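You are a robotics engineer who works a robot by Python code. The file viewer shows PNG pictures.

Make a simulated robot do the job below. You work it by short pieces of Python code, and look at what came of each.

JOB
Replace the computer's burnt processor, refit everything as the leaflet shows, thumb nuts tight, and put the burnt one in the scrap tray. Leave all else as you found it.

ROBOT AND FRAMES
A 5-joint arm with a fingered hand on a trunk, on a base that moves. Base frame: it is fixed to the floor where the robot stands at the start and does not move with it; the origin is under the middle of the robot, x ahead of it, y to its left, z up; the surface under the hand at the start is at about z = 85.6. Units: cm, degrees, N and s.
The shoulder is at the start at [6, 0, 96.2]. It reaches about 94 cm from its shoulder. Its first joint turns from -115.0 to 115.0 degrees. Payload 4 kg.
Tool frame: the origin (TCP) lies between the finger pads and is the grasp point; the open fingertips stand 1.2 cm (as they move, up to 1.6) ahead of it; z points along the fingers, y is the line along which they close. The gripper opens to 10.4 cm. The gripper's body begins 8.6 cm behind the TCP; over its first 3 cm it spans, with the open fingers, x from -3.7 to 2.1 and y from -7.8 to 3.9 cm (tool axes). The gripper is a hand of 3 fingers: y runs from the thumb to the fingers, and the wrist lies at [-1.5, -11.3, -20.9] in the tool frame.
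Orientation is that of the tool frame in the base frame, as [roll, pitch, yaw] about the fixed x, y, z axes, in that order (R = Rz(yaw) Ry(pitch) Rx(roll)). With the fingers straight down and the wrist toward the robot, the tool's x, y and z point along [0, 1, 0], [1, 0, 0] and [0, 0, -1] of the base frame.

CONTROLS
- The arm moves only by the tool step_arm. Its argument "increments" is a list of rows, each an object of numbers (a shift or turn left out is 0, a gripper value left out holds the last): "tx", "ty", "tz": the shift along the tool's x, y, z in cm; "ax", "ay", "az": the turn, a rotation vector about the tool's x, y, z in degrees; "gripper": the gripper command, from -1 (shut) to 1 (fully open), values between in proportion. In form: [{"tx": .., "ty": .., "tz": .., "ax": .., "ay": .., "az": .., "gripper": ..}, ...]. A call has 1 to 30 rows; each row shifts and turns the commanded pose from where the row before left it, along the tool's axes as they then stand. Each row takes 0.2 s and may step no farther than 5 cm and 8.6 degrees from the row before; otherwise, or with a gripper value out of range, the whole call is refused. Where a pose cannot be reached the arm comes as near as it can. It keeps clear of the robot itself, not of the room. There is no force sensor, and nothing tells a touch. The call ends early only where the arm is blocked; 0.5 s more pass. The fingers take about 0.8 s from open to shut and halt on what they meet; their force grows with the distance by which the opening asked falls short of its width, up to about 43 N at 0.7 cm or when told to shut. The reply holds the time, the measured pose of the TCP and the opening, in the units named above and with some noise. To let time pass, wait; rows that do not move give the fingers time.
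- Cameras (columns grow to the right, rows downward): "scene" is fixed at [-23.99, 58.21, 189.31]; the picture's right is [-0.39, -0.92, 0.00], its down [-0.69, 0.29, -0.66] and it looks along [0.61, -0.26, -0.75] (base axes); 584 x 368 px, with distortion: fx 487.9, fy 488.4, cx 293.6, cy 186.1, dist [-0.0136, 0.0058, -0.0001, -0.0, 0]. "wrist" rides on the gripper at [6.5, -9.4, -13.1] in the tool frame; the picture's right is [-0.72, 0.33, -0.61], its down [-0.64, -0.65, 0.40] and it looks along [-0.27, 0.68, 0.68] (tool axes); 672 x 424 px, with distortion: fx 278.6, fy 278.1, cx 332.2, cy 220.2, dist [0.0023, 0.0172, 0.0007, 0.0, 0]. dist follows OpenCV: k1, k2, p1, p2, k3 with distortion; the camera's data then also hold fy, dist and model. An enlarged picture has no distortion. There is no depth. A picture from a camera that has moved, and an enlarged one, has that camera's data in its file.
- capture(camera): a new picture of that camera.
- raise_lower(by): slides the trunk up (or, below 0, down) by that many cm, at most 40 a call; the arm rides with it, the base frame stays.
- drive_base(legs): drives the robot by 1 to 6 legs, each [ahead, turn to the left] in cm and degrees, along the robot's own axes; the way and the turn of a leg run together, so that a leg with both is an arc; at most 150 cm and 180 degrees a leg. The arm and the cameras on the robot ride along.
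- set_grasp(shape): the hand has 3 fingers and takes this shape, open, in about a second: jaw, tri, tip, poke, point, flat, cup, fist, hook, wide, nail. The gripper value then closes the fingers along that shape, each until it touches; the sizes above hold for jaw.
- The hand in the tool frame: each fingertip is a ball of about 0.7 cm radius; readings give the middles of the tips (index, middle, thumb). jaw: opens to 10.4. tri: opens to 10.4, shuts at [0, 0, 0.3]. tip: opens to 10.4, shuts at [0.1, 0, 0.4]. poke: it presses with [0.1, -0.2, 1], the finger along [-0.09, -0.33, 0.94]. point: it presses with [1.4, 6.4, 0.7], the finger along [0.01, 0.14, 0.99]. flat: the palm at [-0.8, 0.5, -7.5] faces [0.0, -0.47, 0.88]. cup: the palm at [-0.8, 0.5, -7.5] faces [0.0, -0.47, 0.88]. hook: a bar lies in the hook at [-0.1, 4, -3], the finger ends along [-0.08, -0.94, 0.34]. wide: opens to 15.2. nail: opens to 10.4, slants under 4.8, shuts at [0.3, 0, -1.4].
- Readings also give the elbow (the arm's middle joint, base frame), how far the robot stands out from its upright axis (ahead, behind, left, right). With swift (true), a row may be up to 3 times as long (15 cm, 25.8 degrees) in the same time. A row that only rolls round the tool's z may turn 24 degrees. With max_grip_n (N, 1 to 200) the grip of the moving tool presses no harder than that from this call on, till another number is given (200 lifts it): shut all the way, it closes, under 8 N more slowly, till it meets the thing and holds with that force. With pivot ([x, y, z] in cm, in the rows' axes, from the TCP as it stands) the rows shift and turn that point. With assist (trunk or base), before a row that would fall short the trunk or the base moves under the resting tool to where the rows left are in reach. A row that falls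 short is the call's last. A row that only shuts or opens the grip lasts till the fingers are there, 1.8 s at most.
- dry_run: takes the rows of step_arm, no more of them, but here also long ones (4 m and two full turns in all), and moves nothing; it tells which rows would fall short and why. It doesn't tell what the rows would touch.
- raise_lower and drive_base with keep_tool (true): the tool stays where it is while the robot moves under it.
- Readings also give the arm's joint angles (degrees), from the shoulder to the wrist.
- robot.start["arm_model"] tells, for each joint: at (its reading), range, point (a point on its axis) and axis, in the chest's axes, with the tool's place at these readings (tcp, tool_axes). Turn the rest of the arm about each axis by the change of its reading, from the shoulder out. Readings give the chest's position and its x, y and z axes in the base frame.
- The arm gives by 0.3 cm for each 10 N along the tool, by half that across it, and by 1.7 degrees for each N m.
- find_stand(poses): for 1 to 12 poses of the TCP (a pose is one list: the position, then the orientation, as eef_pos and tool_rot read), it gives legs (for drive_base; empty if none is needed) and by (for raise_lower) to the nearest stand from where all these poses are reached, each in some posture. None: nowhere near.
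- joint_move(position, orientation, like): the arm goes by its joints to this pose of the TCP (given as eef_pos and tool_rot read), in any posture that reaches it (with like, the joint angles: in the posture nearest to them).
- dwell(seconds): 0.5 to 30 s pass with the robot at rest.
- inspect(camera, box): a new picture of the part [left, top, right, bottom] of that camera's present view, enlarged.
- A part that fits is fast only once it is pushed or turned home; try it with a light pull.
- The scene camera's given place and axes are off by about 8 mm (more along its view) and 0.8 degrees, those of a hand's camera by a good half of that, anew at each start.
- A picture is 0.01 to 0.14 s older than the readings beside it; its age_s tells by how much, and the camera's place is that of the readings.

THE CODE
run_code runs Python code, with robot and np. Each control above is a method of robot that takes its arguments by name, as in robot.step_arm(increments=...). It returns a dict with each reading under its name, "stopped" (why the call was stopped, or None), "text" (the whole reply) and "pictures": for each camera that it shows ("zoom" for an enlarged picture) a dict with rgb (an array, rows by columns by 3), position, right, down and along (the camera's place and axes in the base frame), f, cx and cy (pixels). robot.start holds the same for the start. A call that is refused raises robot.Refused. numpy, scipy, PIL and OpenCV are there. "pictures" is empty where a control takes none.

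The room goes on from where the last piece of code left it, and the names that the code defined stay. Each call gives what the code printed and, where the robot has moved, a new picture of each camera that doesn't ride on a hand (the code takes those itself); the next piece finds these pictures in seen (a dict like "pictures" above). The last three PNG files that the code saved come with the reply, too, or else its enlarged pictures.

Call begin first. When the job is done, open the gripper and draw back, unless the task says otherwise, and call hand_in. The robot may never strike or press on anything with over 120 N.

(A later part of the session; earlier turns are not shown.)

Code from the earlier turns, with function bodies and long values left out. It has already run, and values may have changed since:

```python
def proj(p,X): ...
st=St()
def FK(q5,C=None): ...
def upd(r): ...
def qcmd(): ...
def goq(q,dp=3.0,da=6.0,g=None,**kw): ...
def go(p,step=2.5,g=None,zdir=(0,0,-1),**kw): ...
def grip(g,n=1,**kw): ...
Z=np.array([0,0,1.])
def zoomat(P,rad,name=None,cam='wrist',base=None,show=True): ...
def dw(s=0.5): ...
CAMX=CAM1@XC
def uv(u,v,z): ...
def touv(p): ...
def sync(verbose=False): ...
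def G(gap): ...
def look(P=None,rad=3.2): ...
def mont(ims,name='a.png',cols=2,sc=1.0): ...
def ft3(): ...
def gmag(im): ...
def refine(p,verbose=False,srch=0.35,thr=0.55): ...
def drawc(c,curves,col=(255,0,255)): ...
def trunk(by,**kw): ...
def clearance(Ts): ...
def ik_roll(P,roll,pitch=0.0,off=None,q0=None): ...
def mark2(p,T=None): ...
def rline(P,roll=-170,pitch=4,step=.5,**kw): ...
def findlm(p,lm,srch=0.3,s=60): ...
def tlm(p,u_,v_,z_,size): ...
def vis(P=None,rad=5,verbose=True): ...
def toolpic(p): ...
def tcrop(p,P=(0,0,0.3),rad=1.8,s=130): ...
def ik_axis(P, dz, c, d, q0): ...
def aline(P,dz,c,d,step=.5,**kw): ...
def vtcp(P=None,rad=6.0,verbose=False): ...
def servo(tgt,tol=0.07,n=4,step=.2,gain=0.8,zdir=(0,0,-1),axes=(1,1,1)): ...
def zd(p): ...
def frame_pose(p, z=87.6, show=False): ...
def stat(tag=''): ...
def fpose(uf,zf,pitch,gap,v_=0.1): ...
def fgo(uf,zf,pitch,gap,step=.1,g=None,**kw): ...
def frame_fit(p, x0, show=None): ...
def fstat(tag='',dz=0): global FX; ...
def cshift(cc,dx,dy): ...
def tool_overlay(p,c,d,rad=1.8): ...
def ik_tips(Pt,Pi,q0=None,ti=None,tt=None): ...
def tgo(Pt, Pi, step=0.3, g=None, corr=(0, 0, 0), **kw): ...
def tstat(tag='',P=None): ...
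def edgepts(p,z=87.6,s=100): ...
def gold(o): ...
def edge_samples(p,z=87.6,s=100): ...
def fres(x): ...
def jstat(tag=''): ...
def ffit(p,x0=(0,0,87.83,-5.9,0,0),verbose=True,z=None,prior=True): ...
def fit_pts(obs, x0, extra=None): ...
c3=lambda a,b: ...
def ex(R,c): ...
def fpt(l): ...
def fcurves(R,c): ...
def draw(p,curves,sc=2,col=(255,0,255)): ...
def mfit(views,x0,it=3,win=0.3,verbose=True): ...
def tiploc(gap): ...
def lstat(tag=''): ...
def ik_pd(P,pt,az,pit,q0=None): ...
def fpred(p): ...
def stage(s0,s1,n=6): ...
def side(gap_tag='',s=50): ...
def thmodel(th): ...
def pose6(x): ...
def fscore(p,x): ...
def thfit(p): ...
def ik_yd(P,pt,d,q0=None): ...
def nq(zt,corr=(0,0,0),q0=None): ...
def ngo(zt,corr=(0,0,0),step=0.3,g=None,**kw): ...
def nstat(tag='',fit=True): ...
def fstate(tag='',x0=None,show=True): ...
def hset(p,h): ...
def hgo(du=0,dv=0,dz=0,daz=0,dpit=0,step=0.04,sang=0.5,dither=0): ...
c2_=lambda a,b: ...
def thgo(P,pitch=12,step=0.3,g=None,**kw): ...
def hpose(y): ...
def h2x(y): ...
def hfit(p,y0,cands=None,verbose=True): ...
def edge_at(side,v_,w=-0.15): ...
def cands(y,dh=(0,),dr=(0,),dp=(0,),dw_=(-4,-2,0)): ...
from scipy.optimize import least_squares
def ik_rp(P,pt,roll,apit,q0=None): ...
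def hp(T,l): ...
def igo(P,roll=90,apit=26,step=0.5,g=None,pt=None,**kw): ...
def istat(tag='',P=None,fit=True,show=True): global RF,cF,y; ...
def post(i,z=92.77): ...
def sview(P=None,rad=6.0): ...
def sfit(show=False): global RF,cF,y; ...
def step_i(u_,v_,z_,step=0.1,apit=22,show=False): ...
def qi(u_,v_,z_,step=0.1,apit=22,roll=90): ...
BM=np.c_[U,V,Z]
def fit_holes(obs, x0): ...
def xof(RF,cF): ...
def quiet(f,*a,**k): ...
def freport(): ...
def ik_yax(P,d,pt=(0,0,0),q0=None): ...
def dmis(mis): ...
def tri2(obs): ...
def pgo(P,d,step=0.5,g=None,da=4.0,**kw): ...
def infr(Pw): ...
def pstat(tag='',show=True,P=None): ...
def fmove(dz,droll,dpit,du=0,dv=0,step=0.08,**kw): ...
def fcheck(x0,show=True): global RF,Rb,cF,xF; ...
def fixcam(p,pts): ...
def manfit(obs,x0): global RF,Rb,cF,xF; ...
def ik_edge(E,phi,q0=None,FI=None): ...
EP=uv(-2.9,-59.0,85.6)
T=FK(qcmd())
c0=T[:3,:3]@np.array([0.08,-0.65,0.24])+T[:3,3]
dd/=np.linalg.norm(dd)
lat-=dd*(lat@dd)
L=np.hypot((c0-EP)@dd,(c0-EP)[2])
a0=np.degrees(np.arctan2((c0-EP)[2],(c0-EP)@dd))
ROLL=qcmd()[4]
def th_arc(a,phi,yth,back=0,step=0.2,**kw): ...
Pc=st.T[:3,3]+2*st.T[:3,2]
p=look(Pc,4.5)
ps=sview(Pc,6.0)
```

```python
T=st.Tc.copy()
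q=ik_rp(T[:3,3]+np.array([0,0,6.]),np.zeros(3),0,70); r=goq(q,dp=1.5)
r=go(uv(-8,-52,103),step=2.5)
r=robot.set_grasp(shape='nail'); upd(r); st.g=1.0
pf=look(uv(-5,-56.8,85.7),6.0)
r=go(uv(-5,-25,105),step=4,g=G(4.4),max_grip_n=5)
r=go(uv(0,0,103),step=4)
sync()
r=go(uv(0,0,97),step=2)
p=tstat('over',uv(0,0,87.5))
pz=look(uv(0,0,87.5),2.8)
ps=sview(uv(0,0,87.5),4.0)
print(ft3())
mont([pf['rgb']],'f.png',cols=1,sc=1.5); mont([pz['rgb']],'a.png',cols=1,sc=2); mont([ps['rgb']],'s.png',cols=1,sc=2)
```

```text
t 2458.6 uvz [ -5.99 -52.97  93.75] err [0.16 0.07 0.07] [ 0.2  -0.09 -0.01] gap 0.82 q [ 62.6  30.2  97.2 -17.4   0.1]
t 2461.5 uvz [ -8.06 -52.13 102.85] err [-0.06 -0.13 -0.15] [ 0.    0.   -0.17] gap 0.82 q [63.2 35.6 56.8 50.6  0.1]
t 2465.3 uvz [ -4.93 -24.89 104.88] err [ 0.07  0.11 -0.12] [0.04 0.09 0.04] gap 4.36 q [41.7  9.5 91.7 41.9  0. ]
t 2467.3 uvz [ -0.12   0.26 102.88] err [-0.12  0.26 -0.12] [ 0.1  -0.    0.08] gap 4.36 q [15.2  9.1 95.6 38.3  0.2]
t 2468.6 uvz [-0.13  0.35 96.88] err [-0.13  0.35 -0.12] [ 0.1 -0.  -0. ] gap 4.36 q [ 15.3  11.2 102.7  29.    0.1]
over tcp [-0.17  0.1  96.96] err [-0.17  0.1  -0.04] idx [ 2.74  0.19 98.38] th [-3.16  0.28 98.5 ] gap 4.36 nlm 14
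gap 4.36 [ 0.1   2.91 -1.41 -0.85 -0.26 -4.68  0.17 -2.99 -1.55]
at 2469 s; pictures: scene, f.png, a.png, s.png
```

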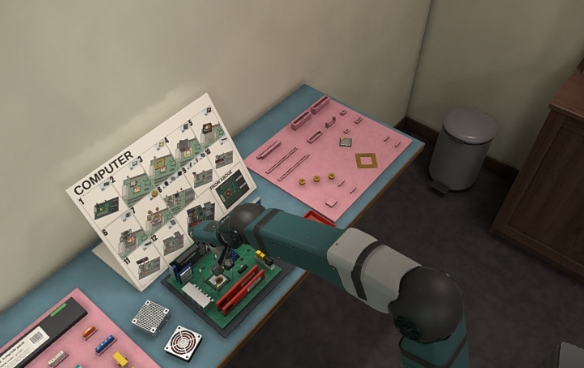

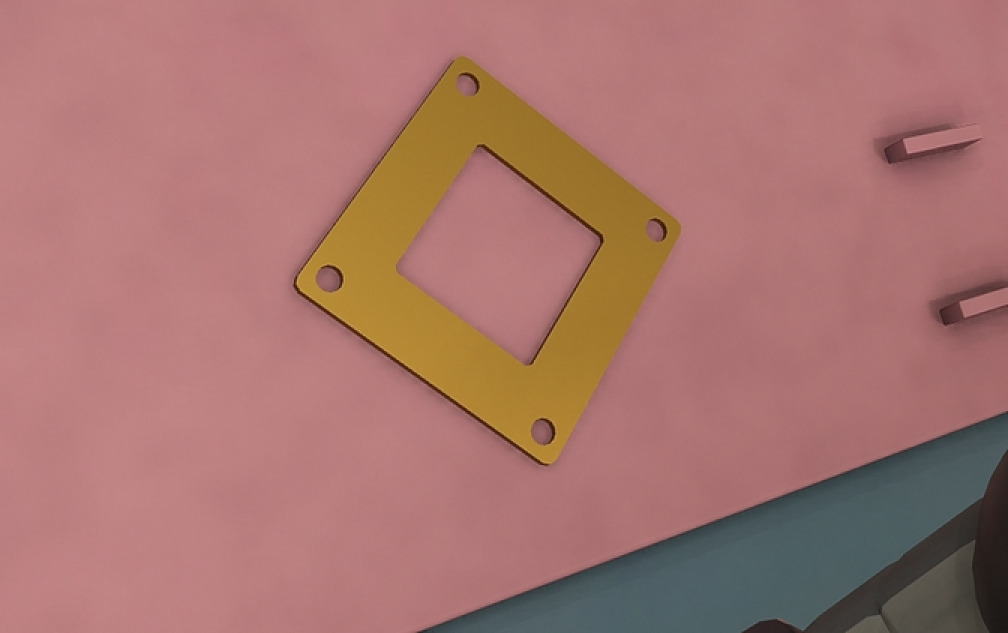

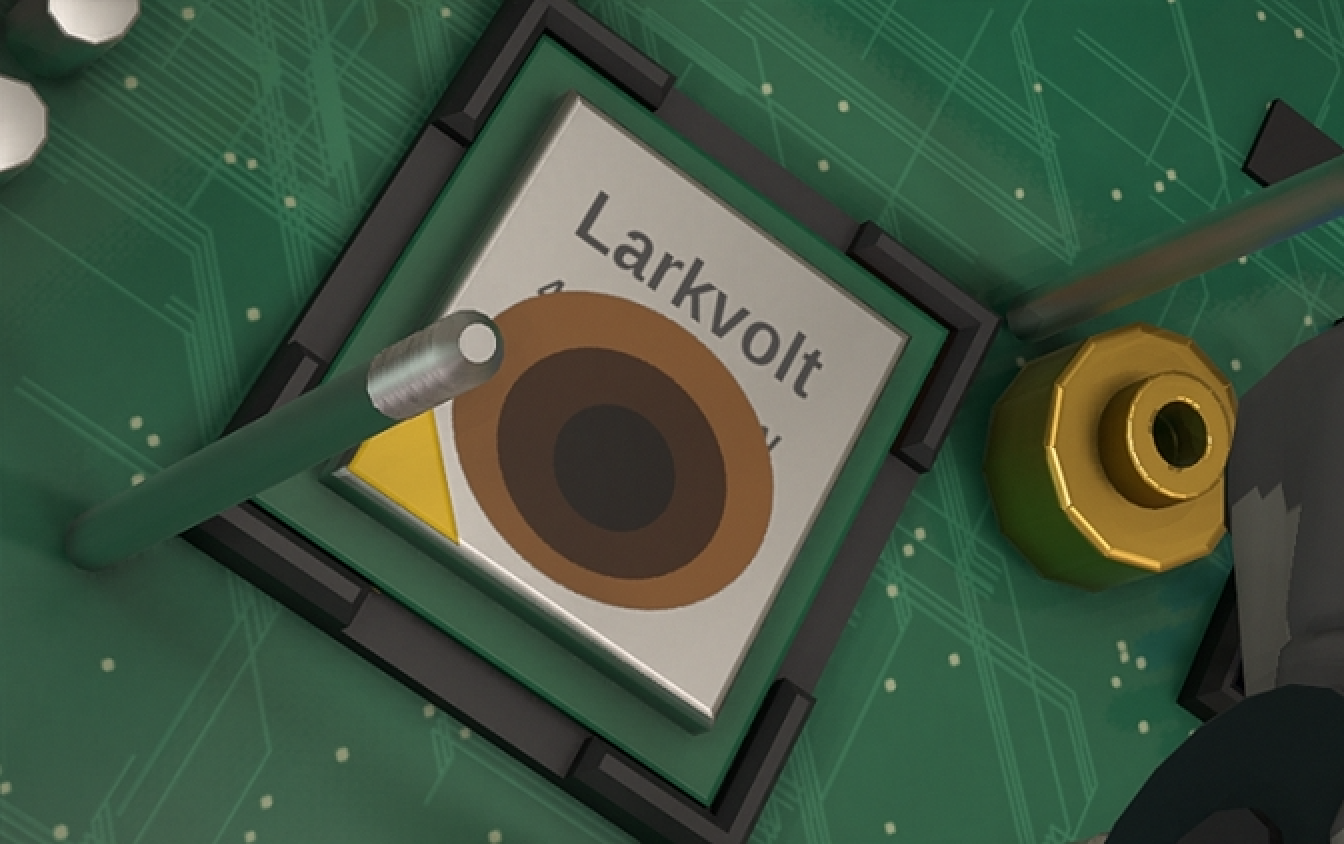

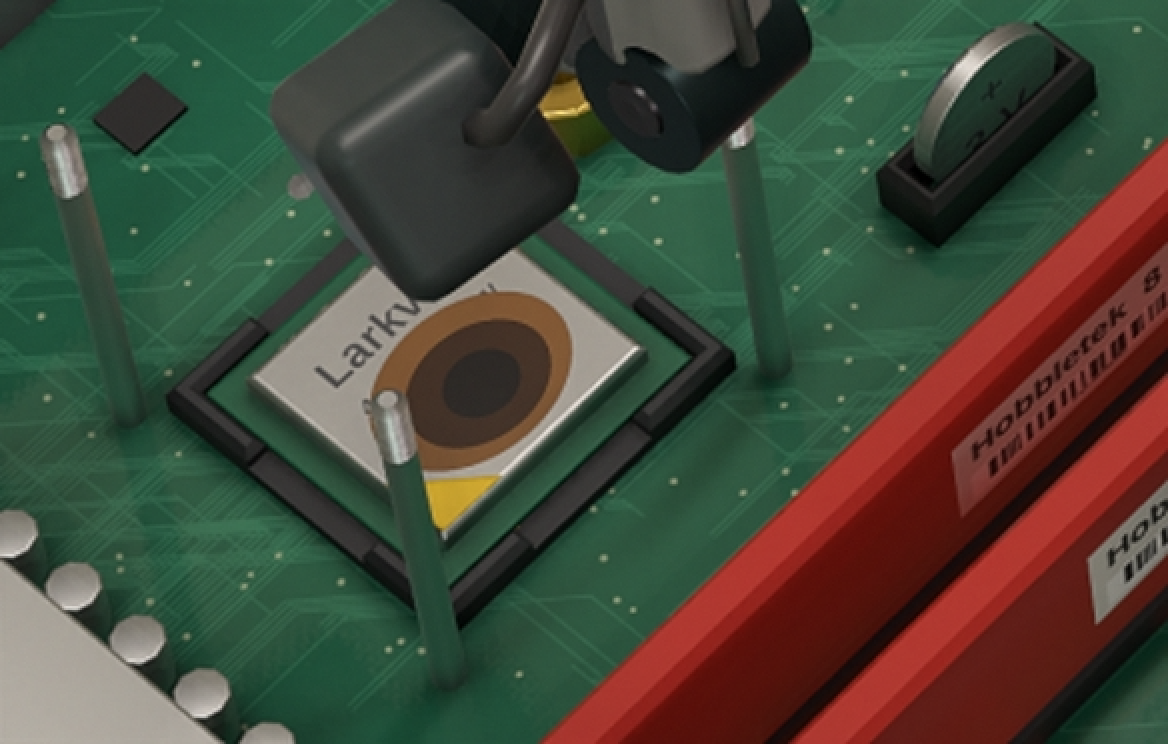

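```python
pz=dict(pz); pz['position']=pz['position']+(p['Tv'][:3,3]-p['T'][:3,3])
def tri3(obs,X0=None):
    def res(X): return np.concatenate([np.ravel(proj(p_,X))[:2]-np.array(px)/2 for p_,px in obs])
    s=least_squares(res,uv(0,0,87.5) if X0 is None else X0); return touv(s.x).round(2),round(np.abs(s.fun).max(),1)
def onz(p_,px,z):
    d=p_['along']+p_['right']*(px[0]/2-p_['cx'])/p_['f']+p_['down']*(px[1]/2-p_['cy'])/p_['f']
    return touv(p_['position']+d*(z-p_['position'][2])/d[2])
for nm,a,b in [('lid FL',(577,97),(254,380)),('lid NR',(712,716),(643,352)),('lid NL',(349,466),(443,530)),('sub FL',(544,36),(208,392)),('sub NR',(709,804),(694,358)),('notch near L outer',(343,627),(531,553)),('notch near R outer',(567,775),(651,440)),('notch left far outer',(431,124),(249,468)),('post0',(478,342),(387,398))]:
    print(nm,tri3([(pz,a),(ps,b)]))
for z in (87.1,87.2,87.3):
    print(z,[onz(pz,a,z).round(2)[:2].tolist() for a in [(343,627),(567,775),(431,124),(290,343),(544,36),(709,804),(950,335),(247,495)]])
r=grip(G(3.2),1,max_grip_n=5); dw(1.0); print(ft3())
T=st.T
p1=look(T[:3,:3]@np.array([0,-2.6,-1.3])+T[:3,3],2.2); p2=look(T[:3,:3]@np.array([0,2.3,-1.3])+T[:3,3],2.2)
mont([p1['rgb']],'a.png',cols=1,sc=1.5); mont([p2['rgb']],'b.png',cols=1,sc=1.5)
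```

```text
lid FL (array([ 3.37,  0.37, 84.05]), np.float64(2.5))
lid NR (array([-0.87, -2.2 , 86.23]), np.float64(7.8))
lid NL (array([-0.62,  0.79, 85.71]), np.float64(4.9))
sub FL (array([ 3.34,  1.  , 84.62]), np.float64(1.9))
sub NR (array([-1.47, -2.4 , 86.49]), np.float64(7.4))
notch near L outer (array([-1.43,  0.18, 85.38]), np.float64(7.6))
notch near R outer (array([-1.64, -1.56, 85.96]), np.float64(7.4))
notch left far outer (array([ 2.24,  1.37, 84.61]), np.float64(0.4))
post0 (array([-1.33,  1.61, 90.36]), np.float64(5.4))
87.1 [[-2.03, 0.56], [-2.02, -1.27], [1.08, 1.88], [-0.72, 1.87], [2.11, 1.54], [-1.67, -2.25], [2.11, -2.28], [-1.68, 1.56]]
87.2 [[-2.06, 0.59], [-2.05, -1.23], [1.03, 1.9], [-0.76, 1.89], [2.06, 1.56], [-1.7, -2.22], [2.05, -2.25], [-1.71, 1.58]]
87.3 [[-2.1, 0.61], [-2.09, -1.2], [0.99, 1.92], [-0.8, 1.91], [2.01, 1.58], [-1.74, -2.18], [2.0, -2.21], [-1.75, 1.6]]
t 2469.8 uvz [-0.15  0.36 96.9 ] err [-0.15  0.36 -0.1 ] [ 0.1 -0.  -0. ] gap 3.24 q [ 15.3  11.2 102.7  29.    0.1]
gap 3.19 [ 0.21  2.32 -1.39 -0.92 -0.43 -4.71  0.11 -2.32 -1.52]
at 2471 s; pictures: scene, a.png, b.png
```

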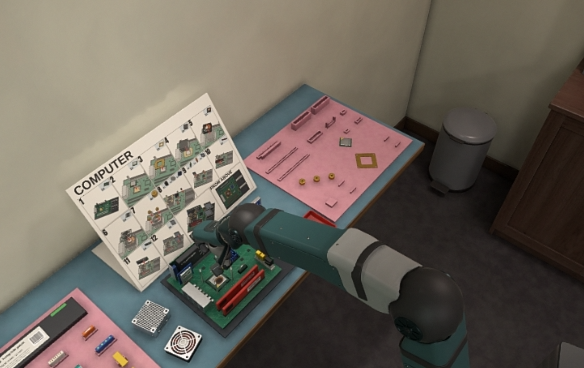

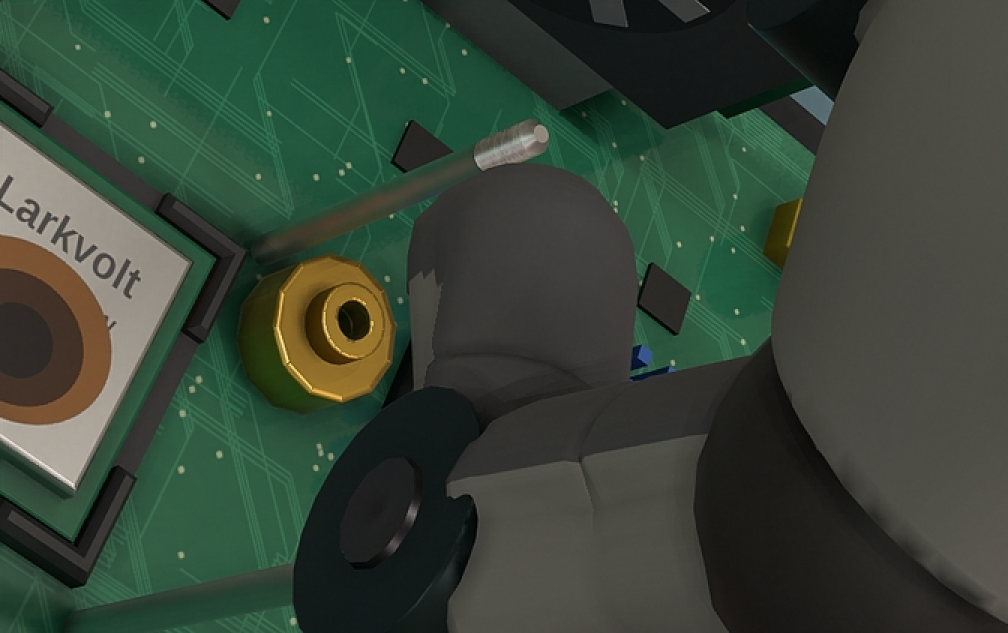

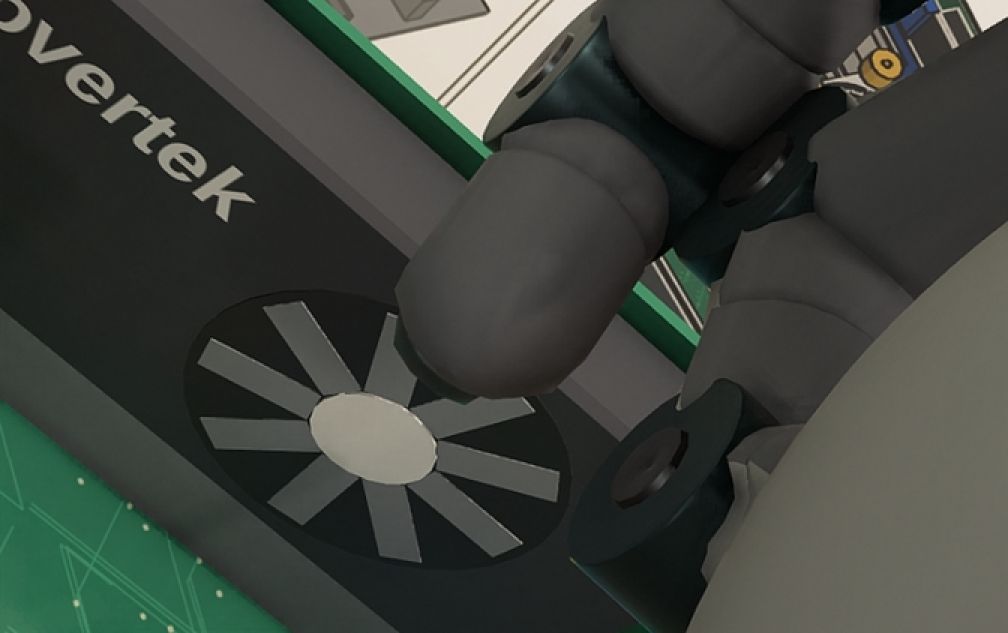

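```python
def ray_tool(p_,px,sc):
    T=p_['T']; d=p_['along']+p_['right']*(px[0]/sc-p_['cx'])/p_['f']+p_['down']*(px[1]/sc-p_['cy'])/p_['f']
    return T[:3,:3].T@(p_['position']-T[:3,3]), T[:3,:3].T@d
for nm,px,x_ in [('ball',(497,300),0.21),('nail mid',(425,382),0.21),('nail +',(393,345),0.6),('nail -',(468,405),-0.2)]:
    o_,d_=ray_tool(p2,px,1.5); print(nm,(o_+d_*(x_-o_[0])/d_[0]).round(2))
T=p2['T']; print('ball px',np.ravel(proj(p2,T[:3,:3]@np.array([0.21,2.32,-1.39])+T[:3,3]))[:2]*1.5, 'px/cm',1.5*p2['f']/17.7)
# side view pose
Pw=uv(-22,8,122); cam=np.array([-23.99,58.21,189.31]); dv=(Pw-cam)/np.linalg.norm(Pw-cam); print(BM.T@dv)
def ik_x(P,d,q0):
    def res(q):
        T=FK(q); return np.r_[T[:3,3]-P,(T[:3,0]-d)*20]
    s=least_squares(res,np.array(q0,float)); return s.x,s.cost
for sg in (1,-1):
    for q0 in ([10,-5,100,0,-60],[10,-5,100,0,60],[10,-5,100,0,120],[10,-5,100,0,-120]):
        q,c=ik_x(Pw,sg*dv,q0); print(sg,q.round(0),round(c,4))
```

```text
ball [ 0.21  1.82 -2.08]
nail mid [ 0.21  1.31 -1.57]
nail + [ 0.6   1.25 -1.71]
nail - [-0.2   1.48 -1.49]
ball px [451.37 285.71] px/cm 148.5762711864407
[ 0.38 -0.35 -0.86]
1 [  -7.  -49.  154.  -29. -117.] 0.0
1 [  4.  34.  46. 171. 114.] 0.0
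1 [ -7. -49. 154. -29. 243.] 0.0
1 [  -7.  -49.  154.  -29. -117.] 0.0
-1 [  6. -46. 156. -40.  66.] 0.0
-1 [  6. -46. 156. -40.  66.] 0.0
-1 [  6. -46. 156. -40.  66.] 0.0
-1 [ -4.  36.  54. 165. -63.] 0.0
at 2471 s; pictures: none, as the robot has not moved
```

```python
for nm,p_ in [('p',p),('pz',pz),('p1',p1),('p2',p2)]:
    T=p_['T']; print(nm,(T[:3,:3].T@(p_['position']-T[:3,3])).round(2),(T[:3,:3].T@p_['along']).round(4),(T[:3,:3].T@p_['right']).round(4),p_.get('fixed'),p_['f'],p_['cx'],p_['cy'])
print(CAMX)
import dis
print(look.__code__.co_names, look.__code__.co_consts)
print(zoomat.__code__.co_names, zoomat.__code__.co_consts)
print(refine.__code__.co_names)
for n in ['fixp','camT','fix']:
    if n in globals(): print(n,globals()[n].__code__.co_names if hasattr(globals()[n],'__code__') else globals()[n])
```

```text
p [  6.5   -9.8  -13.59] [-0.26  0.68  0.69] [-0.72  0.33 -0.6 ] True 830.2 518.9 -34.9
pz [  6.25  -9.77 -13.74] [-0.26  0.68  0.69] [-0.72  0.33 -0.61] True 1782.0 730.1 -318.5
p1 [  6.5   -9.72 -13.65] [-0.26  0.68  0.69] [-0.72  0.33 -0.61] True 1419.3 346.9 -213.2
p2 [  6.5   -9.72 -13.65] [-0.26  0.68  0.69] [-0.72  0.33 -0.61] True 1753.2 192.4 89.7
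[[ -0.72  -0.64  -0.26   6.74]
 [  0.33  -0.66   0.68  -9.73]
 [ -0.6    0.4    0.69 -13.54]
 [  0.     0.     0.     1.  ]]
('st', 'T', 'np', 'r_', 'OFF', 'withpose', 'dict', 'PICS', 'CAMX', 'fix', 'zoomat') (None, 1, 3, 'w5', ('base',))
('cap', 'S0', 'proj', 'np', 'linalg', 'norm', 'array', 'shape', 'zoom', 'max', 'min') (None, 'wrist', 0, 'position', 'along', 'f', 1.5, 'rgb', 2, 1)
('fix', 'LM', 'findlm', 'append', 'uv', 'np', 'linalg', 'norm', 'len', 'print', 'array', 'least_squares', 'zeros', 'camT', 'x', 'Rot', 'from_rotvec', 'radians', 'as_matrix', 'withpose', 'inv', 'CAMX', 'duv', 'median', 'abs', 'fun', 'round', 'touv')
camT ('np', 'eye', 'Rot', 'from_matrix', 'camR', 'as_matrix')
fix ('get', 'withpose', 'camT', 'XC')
at 2471 s; pictures: none, as the robot has not moved
```

```python
def intool(p_):
    "picture with its camera placed in the tool frame"
    q_=dict(p_); q_['position']=CAMX[:3,3].copy(); q_['right']=CAMX[:3,0].copy(); q_['down']=CAMX[:3,1].copy(); q_['along']=CAMX[:3,2].copy(); return q_
def ray(p_,px,sc): return p_['position'], p_['along']+p_['right']*(px[0]/sc-p_['cx'])/p_['f']+p_['down']*(px[1]/sc-p_['cy'])/p_['f']
t2=intool(p2); t1=intool(p1)
print('ball px',np.ravel(proj(t2,np.array([0.21,2.32,-1.39])))[:2]*1.5,'thumb',np.ravel(proj(t1,np.array([0.11,-2.32,-1.52])))[:2]*1.5)
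for nm,px,x_ in [('ball',(497,300),0.21),('nail mid',(425,382),0.21),('nail +',(393,345),0.6),('nail -',(468,405),-0.2)]:
    o_,d_=ray(t2,px,1.5); print(nm,(o_+d_*(x_-o_[0])/d_[0]).round(2))
o_,d_=ray(t1,(378,513),1.5); print('IP disc',(o_+d_*(0.95-o_[0])/d_[0]).round(2))
pz['position']=p['position']; 
for nm,a,b in [('lid FL',(577,97),(254,380)),('lid NR',(712,716),(643,352)),('lid NL',(349,466),(443,530)),('sub FL',(544,36),(208,392)),('sub NR',(709,804),(694,358)),('notch near L outer',(343,627),(531,553)),('notch near R outer',(567,775),(651,440)),('notch left far outer',(431,124),(249,468)),('post0',(478,342),(387,398))]:
    print(nm,tri3([(pz,a),(ps,b)]))
for z in (87.1,87.2,87.3):
    print(z,[onz(pz,a,z).round(2)[:2].tolist() for a in [(343,627),(567,775),(431,124),(290,343),(544,36),(709,804),(950,335),(247,495)]])
```

```text
ball px [492.1  293.21] thumb [523.26 270.34]
ball [ 0.21  2.2  -1.49]
nail mid [ 0.21  1.67 -0.97]
nail + [ 0.6   1.63 -1.08]
nail - [-0.2   1.82 -0.91]
IP disc [ 0.95 -4.8  -2.48]
lid FL (array([ 1.74,  1.39, 87.13]), np.float64(1.8))
lid NR (array([-1.08, -1.85, 86.61]), np.float64(0.5))
lid NL (array([-1.35,  1.43, 87.35]), np.float64(0.9))
sub FL (array([ 1.92,  1.85, 87.25]), np.float64(0.5))
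sub NR (array([-1.59, -2.13, 86.63]), np.float64(0.5))
notch near L outer (array([-1.95,  0.73, 86.61]), np.float64(0.7))
notch near R outer (array([-1.93, -1.13, 86.58]), np.float64(0.5))
notch left far outer (array([ 1.05,  2.12, 86.94]), np.float64(0.8))
post0 (array([-2.41,  2.45, 92.65]), np.float64(0.5))
87.1 [[-2.11, 0.85], [-2.1, -0.96], [0.98, 2.16], [-0.81, 2.15], [2.0, 1.82], [-1.75, -1.94], [2.0, -1.97], [-1.76, 1.85]]
87.2 [[-2.14, 0.88], [-2.14, -0.93], [0.93, 2.18], [-0.85, 2.17], [1.95, 1.84], [-1.79, -1.91], [1.95, -1.94], [-1.8, 1.87]]
87.3 [[-2.18, 0.9], [-2.17, -0.89], [0.88, 2.2], [-0.89, 2.19], [1.9, 1.87], [-1.82, -1.87], [1.9, -1.9], [-1.83, 1.89]]
at 2471 s; pictures: none, as the robot has not moved
```

```python
def nstate(tag='',P=None,rad=6.0):
    try:
        p=vtcp(uv(0.3,-0.5,88) if P is None else P,rad); Tv=p['Tv']; n=p['nlm']
    except AssertionError:
        p=look(uv(0.3,-0.5,88) if P is None else P,rad); Tv=p['T']; n=0
    ft=np.array(st.r['fingertips']); w=[touv(Tv[:3,:3]@t_+Tv[:3,3]).round(2).tolist() for t_ in ft]
    print(tag,'tcp',touv(Tv[:3,3]).round(2),'err',(touv(Tv[:3,3])-touv(st.Tc[:3,3])).round(2),'idx',w[0],'th',w[2],'| loc',ft.tolist(),'gap',st.r['finger_gap'],'nlm',n)
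    return p
def ngo2(u_,v_,z_,pit=-2,step=0.4,**kw):
    return quiet(go,uv(u_,v_,z_),step=step,zdir=zd(pit),**kw)
print(zd(-2), zd(10))
r=ngo2(0.35,0.0,92,step=1.0,g=G(3.1)); dw(0.6); p=nstate('a')
r=ngo2(0.35,0.0,89.5,step=0.5); p=nstate('b')
ps=sview(uv(0,0,89),7.0)
mont([p['rgb']],'a.png',cols=1,sc=2); mont([ps['rgb']],'s.png',cols=1,sc=2)
```

```text
[-0.03 -0.02 -1.  ] [ 0.15  0.08 -0.98]
a tcp [ 0.35 -0.07 92.  ] err [ 0.   -0.07  0.  ] idx [2.71, 0.13, 93.32] th [-1.92, 0.05, 93.59] | loc [[0.21, 2.32, -1.39], [-0.92, -0.43, -4.71], [0.11, -2.32, -1.52]] gap 3.19 nlm 13
b tcp [ 0.34  0.14 89.43] err [-0.01  0.14 -0.07] idx [2.7, 0.35, 90.75] th [-1.94, 0.26, 91.02] | loc [[0.21, 2.32, -1.39], [-0.92, -0.43, -4.71], [0.11, -2.32, -1.52]] gap 3.19 nlm 9
at 2475 s; pictures: scene, a.png, s.png
```

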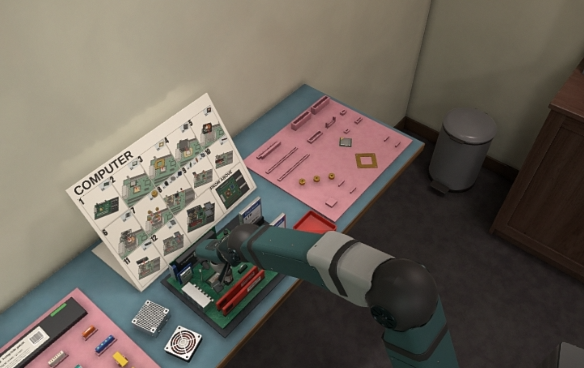

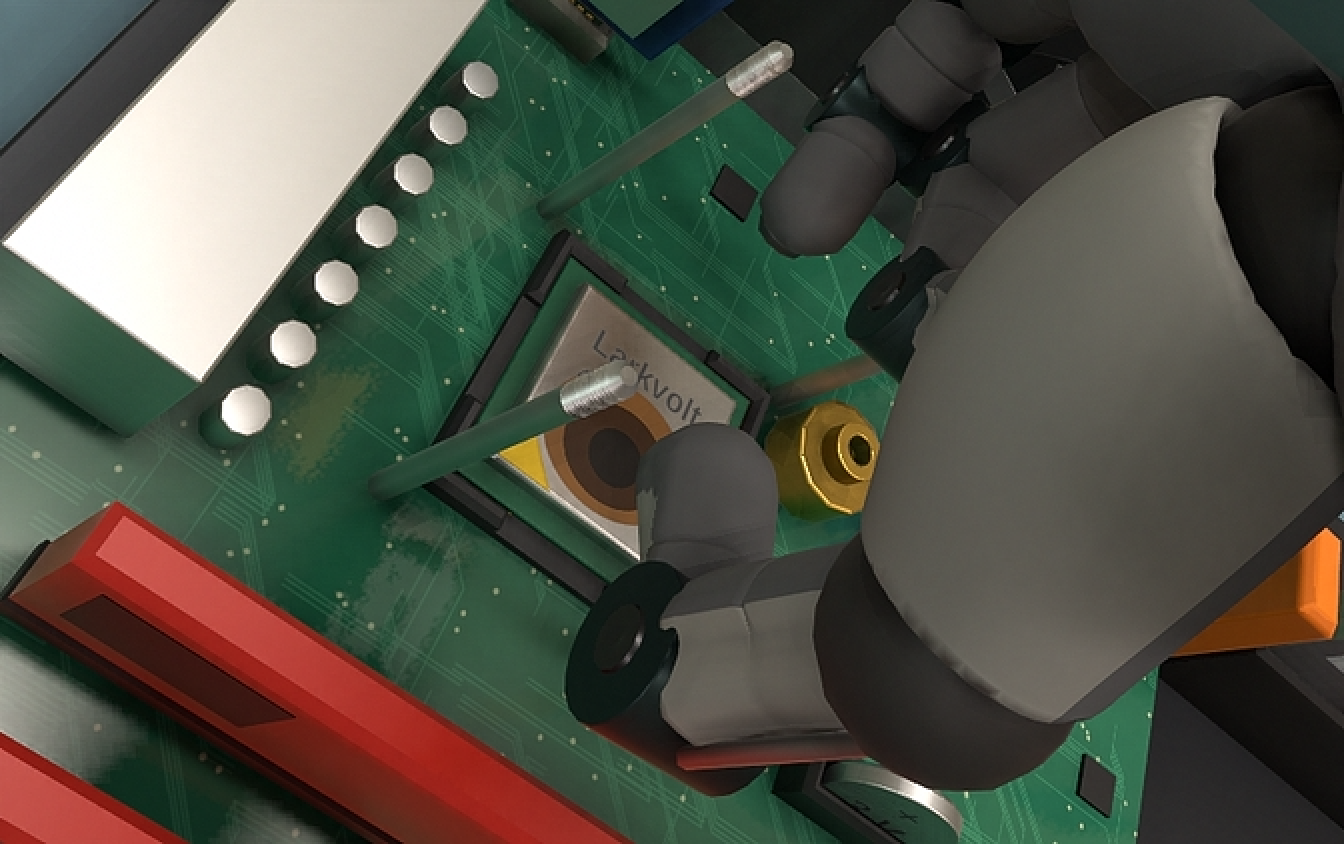

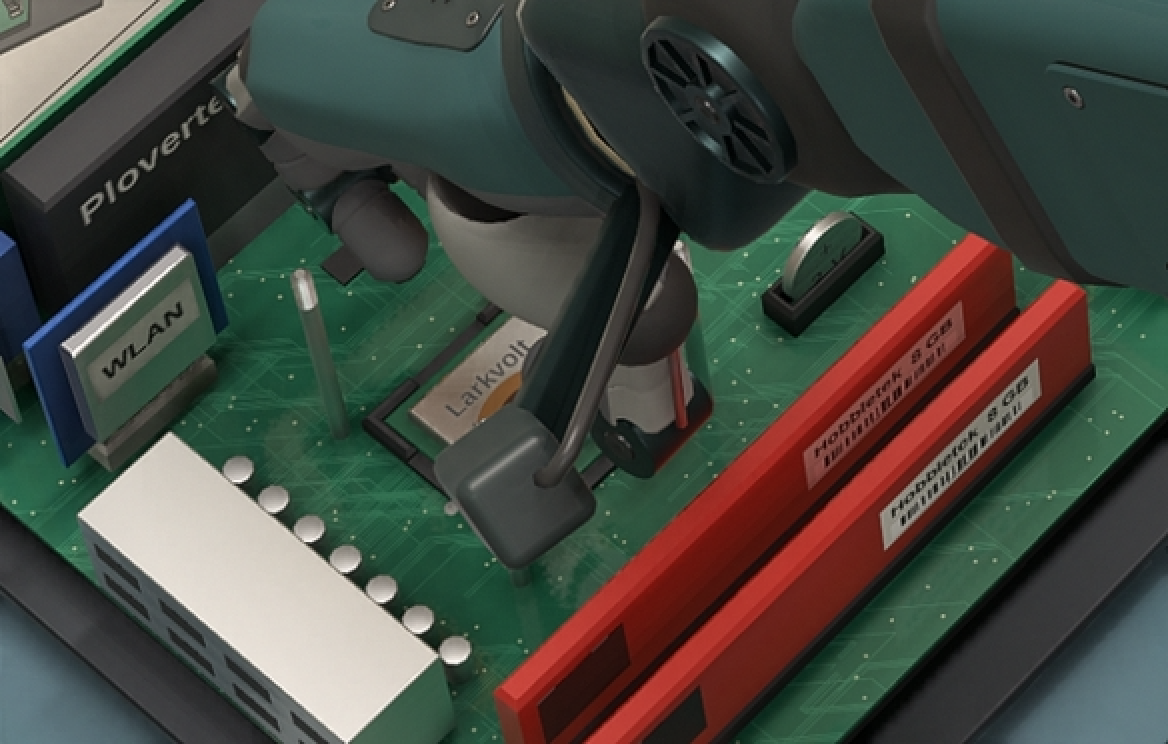

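```python
for z_ in (88.4,87.7,87.15):
    r=ngo2(0.28,-0.02,z_,step=0.25); p=nstate(str(z_))
ps=sview(uv(0,0,88.5),6.0)
mont([p['rgb']],'a.png',cols=1,sc=2); mont([ps['rgb']],'s.png',cols=1,sc=2)
```

```text
88.4 tcp [ 0.2   0.08 88.46] err [-0.08  0.1   0.06] idx [2.56, 0.29, 89.78] th [-2.07, 0.19, 90.05] | loc [[0.21, 2.32, -1.39], [-0.92, -0.43, -4.71], [0.11, -2.32, -1.52]] gap 3.19 nlm 8
87.7 tcp [ 0.24  0.06 87.73] err [-0.04  0.08  0.03] idx [2.61, 0.27, 89.05] th [-2.03, 0.17, 89.32] | loc [[0.21, 2.32, -1.39], [-0.92, -0.43, -4.71], [0.11, -2.32, -1.52]] gap 3.19 nlm 7
87.15 tcp [ 0.18  0.16 87.2 ] err [-0.1   0.18  0.05] idx [2.54, 0.36, 88.52] th [-2.09, 0.27, 88.79] | loc [[0.21, 2.32, -1.39], [-0.92, -0.43, -4.71], [0.11, -2.32, -1.52]] gap 3.19 nlm 7
at 2478 s; pictures: scene, a.png, s.png
```

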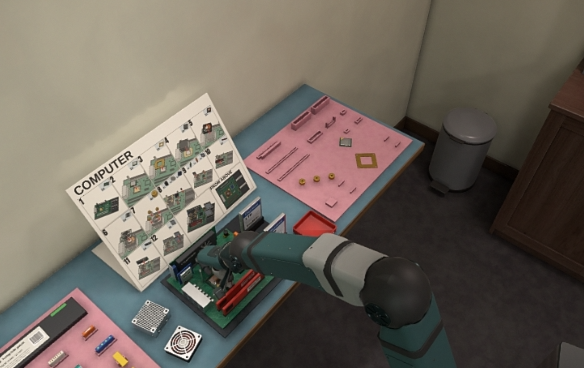

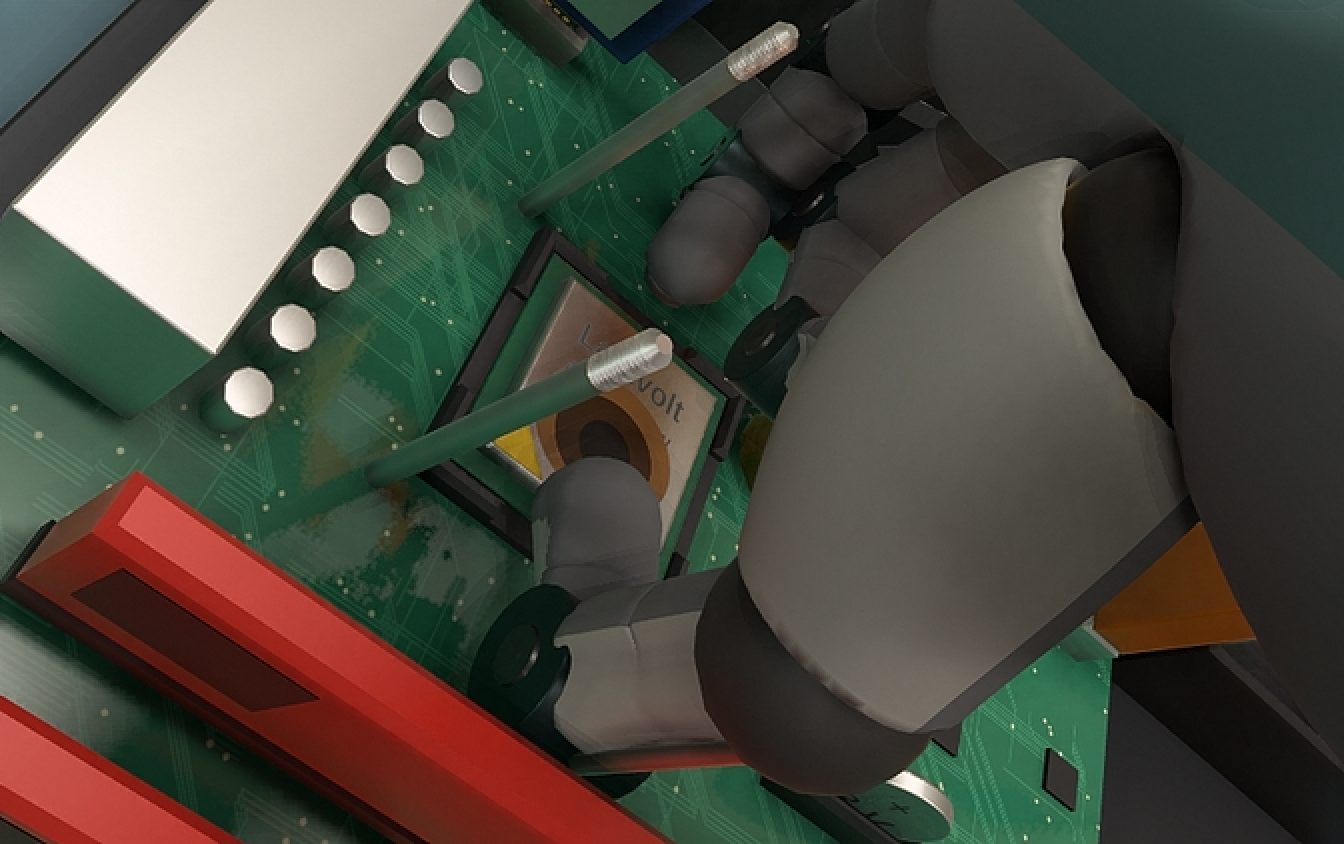

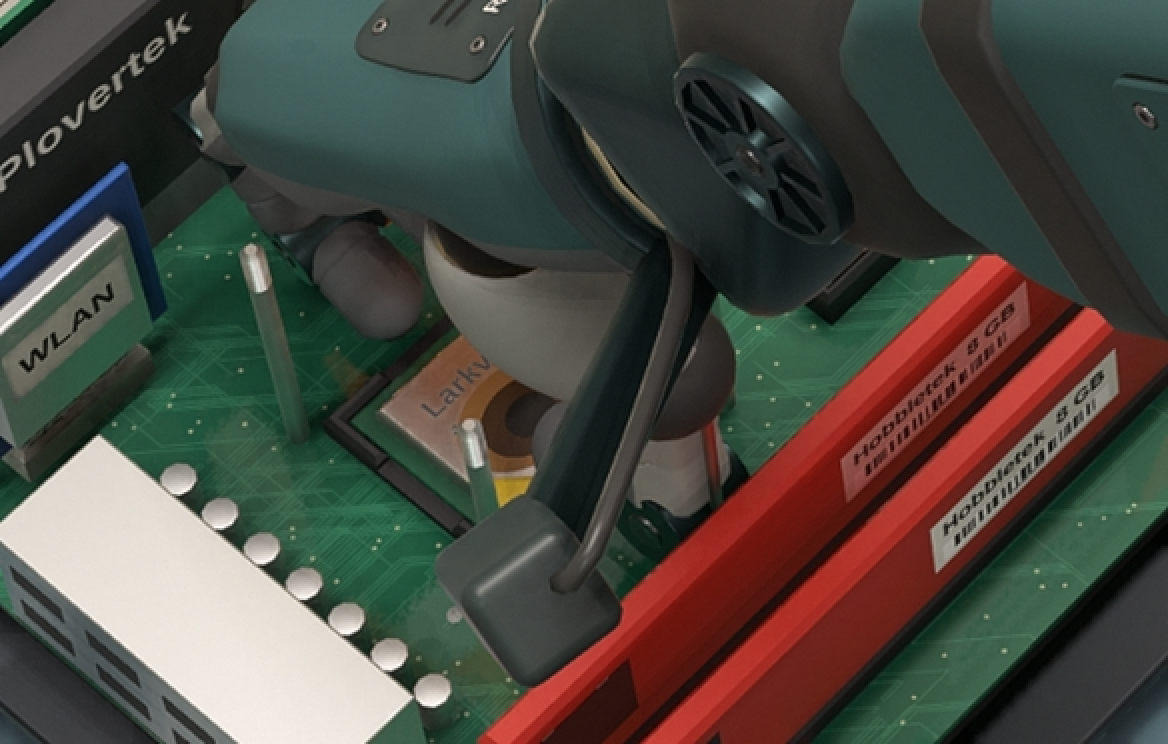

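```python
for u_ in (0.16,0.06,-0.04,-0.14):
    r=ngo2(u_,-0.1,87.1,step=0.1); p=nstate(str(u_))
    if st.r['fingertips'][2][1]>-2.26: break
```

```text
0.16 tcp [ 0.12 -0.03 87.05] err [-0.04  0.07 -0.05] idx [2.48, 0.18, 88.37] th [-2.22, 0.15, 88.58] | loc [[0.21, 2.32, -1.39], [-0.92, -0.43, -4.71], [0.16, -2.38, -1.46]] gap 3.22 nlm 8
0.06 tcp [ 0.09 -0.1  87.05] err [ 0.03  0.   -0.05] idx [2.45, 0.11, 88.37] th [-2.08, 0.07, 88.61] | loc [[0.21, 2.32, -1.39], [-0.92, -0.43, -4.71], [0.16, -2.22, -1.5]] gap 3.22 nlm 8
at 2479 s; pictures: scene, 2967_zoom.png, 2969_zoom.png
```

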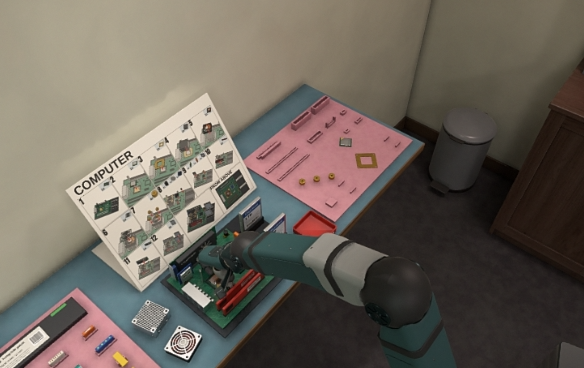

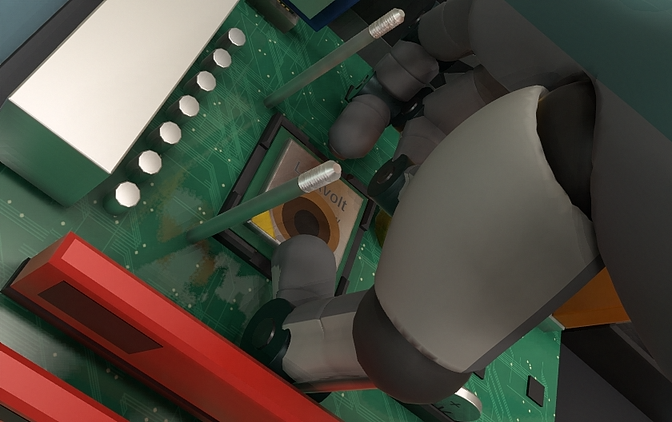

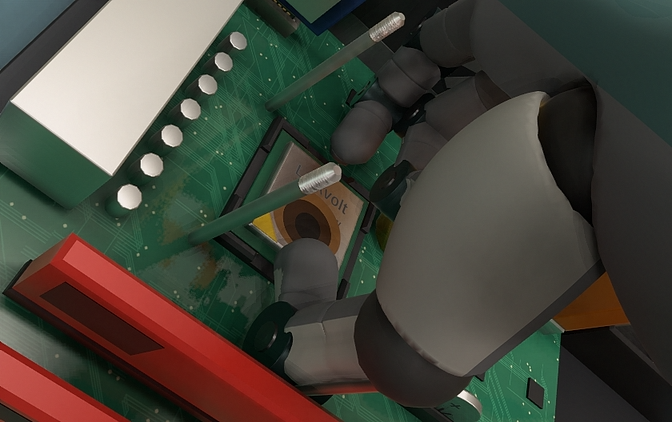

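```python
for z_ in (86.8,86.65,86.52,86.42):
    r=ngo2(0.2,-0.1,z_,step=0.08); p=nstate(str(z_))
pz=look(uv(1.8,0.1,87.6),1.8)
ps=sview(uv(1.5,0,87.8),3.0)
mont([pz['rgb']],'a.png',cols=1,sc=1.5); mont([ps['rgb']],'s.png',cols=1,sc=2)
```

```text
86.8 tcp [ 0.2  -0.06 86.87] err [0.   0.04 0.07] idx [2.56, 0.15, 88.19] th [-2.1, 0.17, 88.4] | loc [[0.21, 2.32, -1.39], [-0.92, -0.43, -4.71], [0.22, -2.35, -1.46]] gap 3.24 nlm 7
86.65 tcp [ 0.27 -0.11 86.65] err [ 0.07 -0.01  0.  ] idx [2.63, 0.09, 87.97] th [-2.04, 0.12, 88.18] | loc [[0.21, 2.32, -1.39], [-0.92, -0.43, -4.71], [0.22, -2.35, -1.46]] gap 3.28 nlm 7
86.52 tcp [ 0.29 -0.11 86.54] err [ 0.09 -0.01  0.02] idx [2.65, 0.1, 87.86] th [-2.02, 0.12, 88.07] | loc [[0.21, 2.32, -1.39], [-0.92, -0.43, -4.71], [0.22, -2.35, -1.46]] gap 3.29 nlm 7
86.42 tcp [ 0.22 -0.04 86.51] err [0.02 0.06 0.09] idx [2.7, 0.2, 87.84] th [-2.08, 0.19, 88.04] | loc [[0.25, 2.44, -1.4], [-0.92, -0.43, -4.71], [0.22, -2.35, -1.46]] gap 3.33 nlm 7
at 2482 s; pictures: scene, a.png, s.png
```

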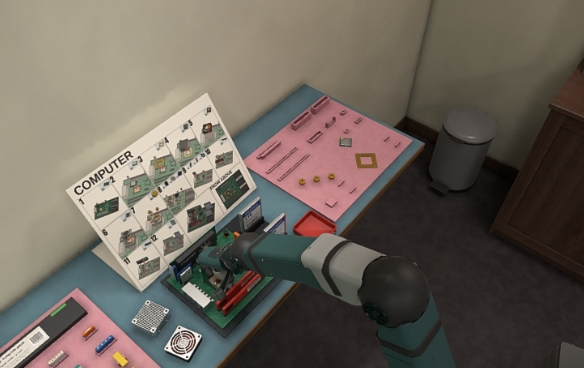

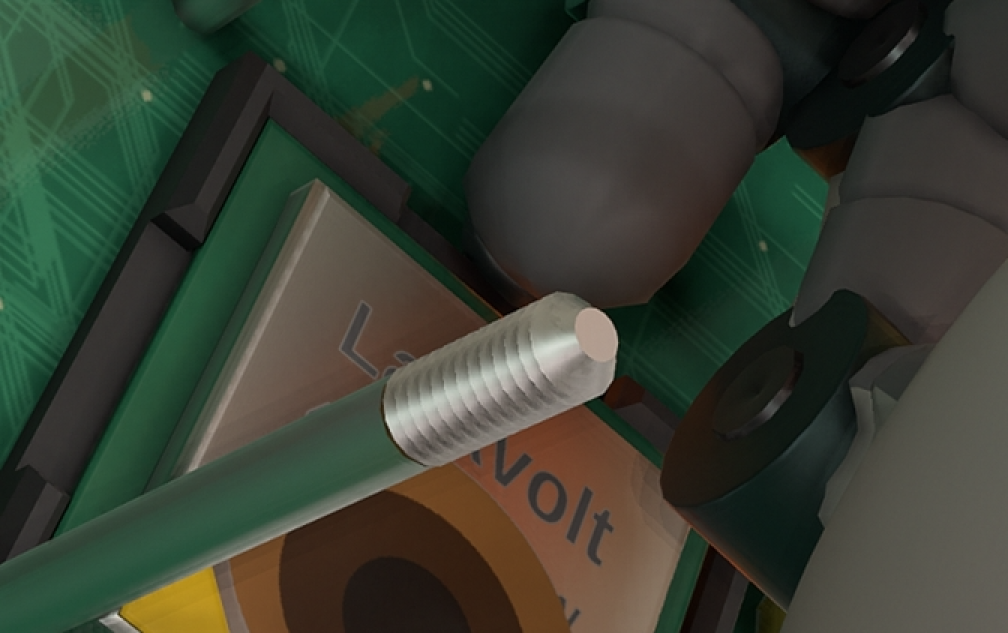

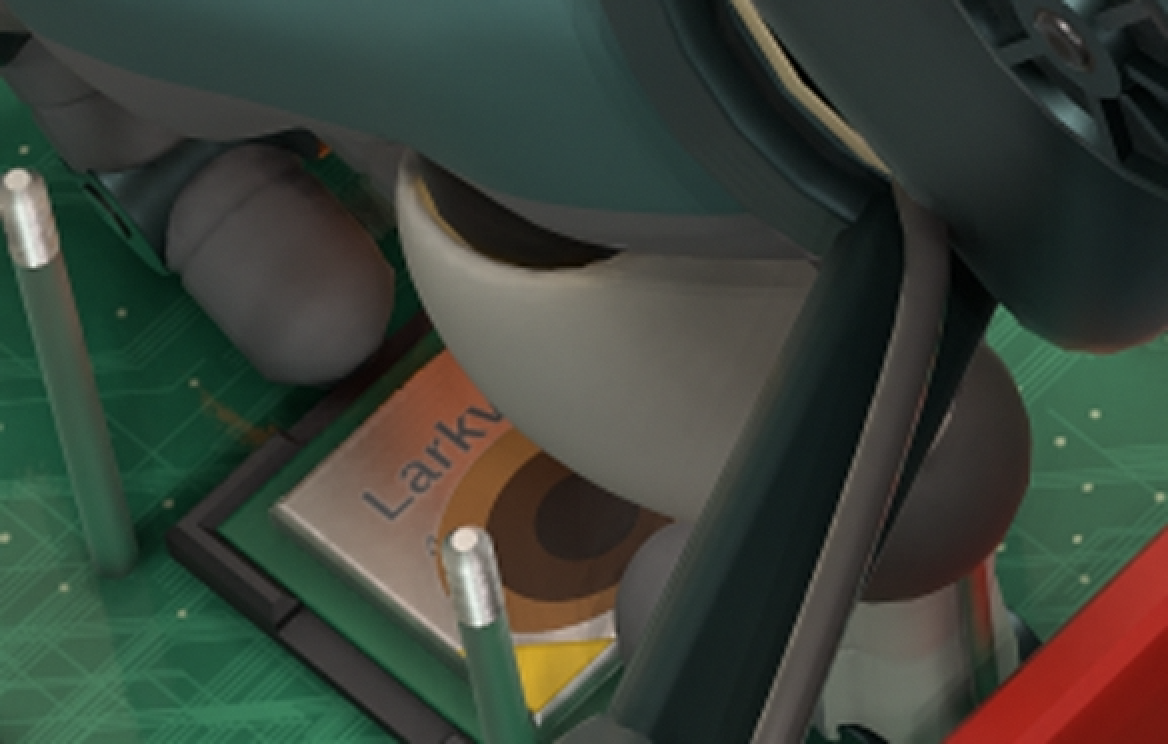

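```python
r=ngo2(0.2,-0.1,86.8,step=0.15)
r=ngo2(0.04,-0.1,86.8,step=0.1); p=nstate('up')
for z_ in (86.62,86.5):
    r=ngo2(0.04,-0.1,z_,step=0.08); p=nstate(str(z_))
pz=look(uv(1.8,0.1,87.6),1.8)
ps=sview(uv(1.5,0,87.8),3.0)
mont([pz['rgb']],'a.png',cols=1,sc=1.5); mont([ps['rgb']],'s.png',cols=1,sc=2)
```

```text
up tcp [ 0.01 -0.08 86.87] err [-0.03  0.02  0.07] idx [2.37, 0.1, 88.02] th [-2.24, 0.06, 88.36] | loc [[0.18, 2.32, -1.22], [-0.92, -0.43, -4.71], [0.13, -2.3, -1.42]] gap 2.98 nlm 8
86.62 tcp [ 0.1  -0.07 86.66] err [0.06 0.03 0.04] idx [2.45, 0.1, 87.8] th [-2.16, 0.07, 88.15] | loc [[0.18, 2.32, -1.22], [-0.92, -0.43, -4.71], [0.13, -2.3, -1.42]] gap 3.12 nlm 8
86.5 tcp [ 0.09 -0.06 86.61] err [0.05 0.04 0.11] idx [2.45, 0.12, 87.75] th [-2.16, 0.08, 88.11] | loc [[0.18, 2.32, -1.22], [-0.92, -0.43, -4.71], [0.13, -2.3, -1.42]] gap 3.12 nlm 8
at 2486 s; pictures: scene, a.png, s.png
```

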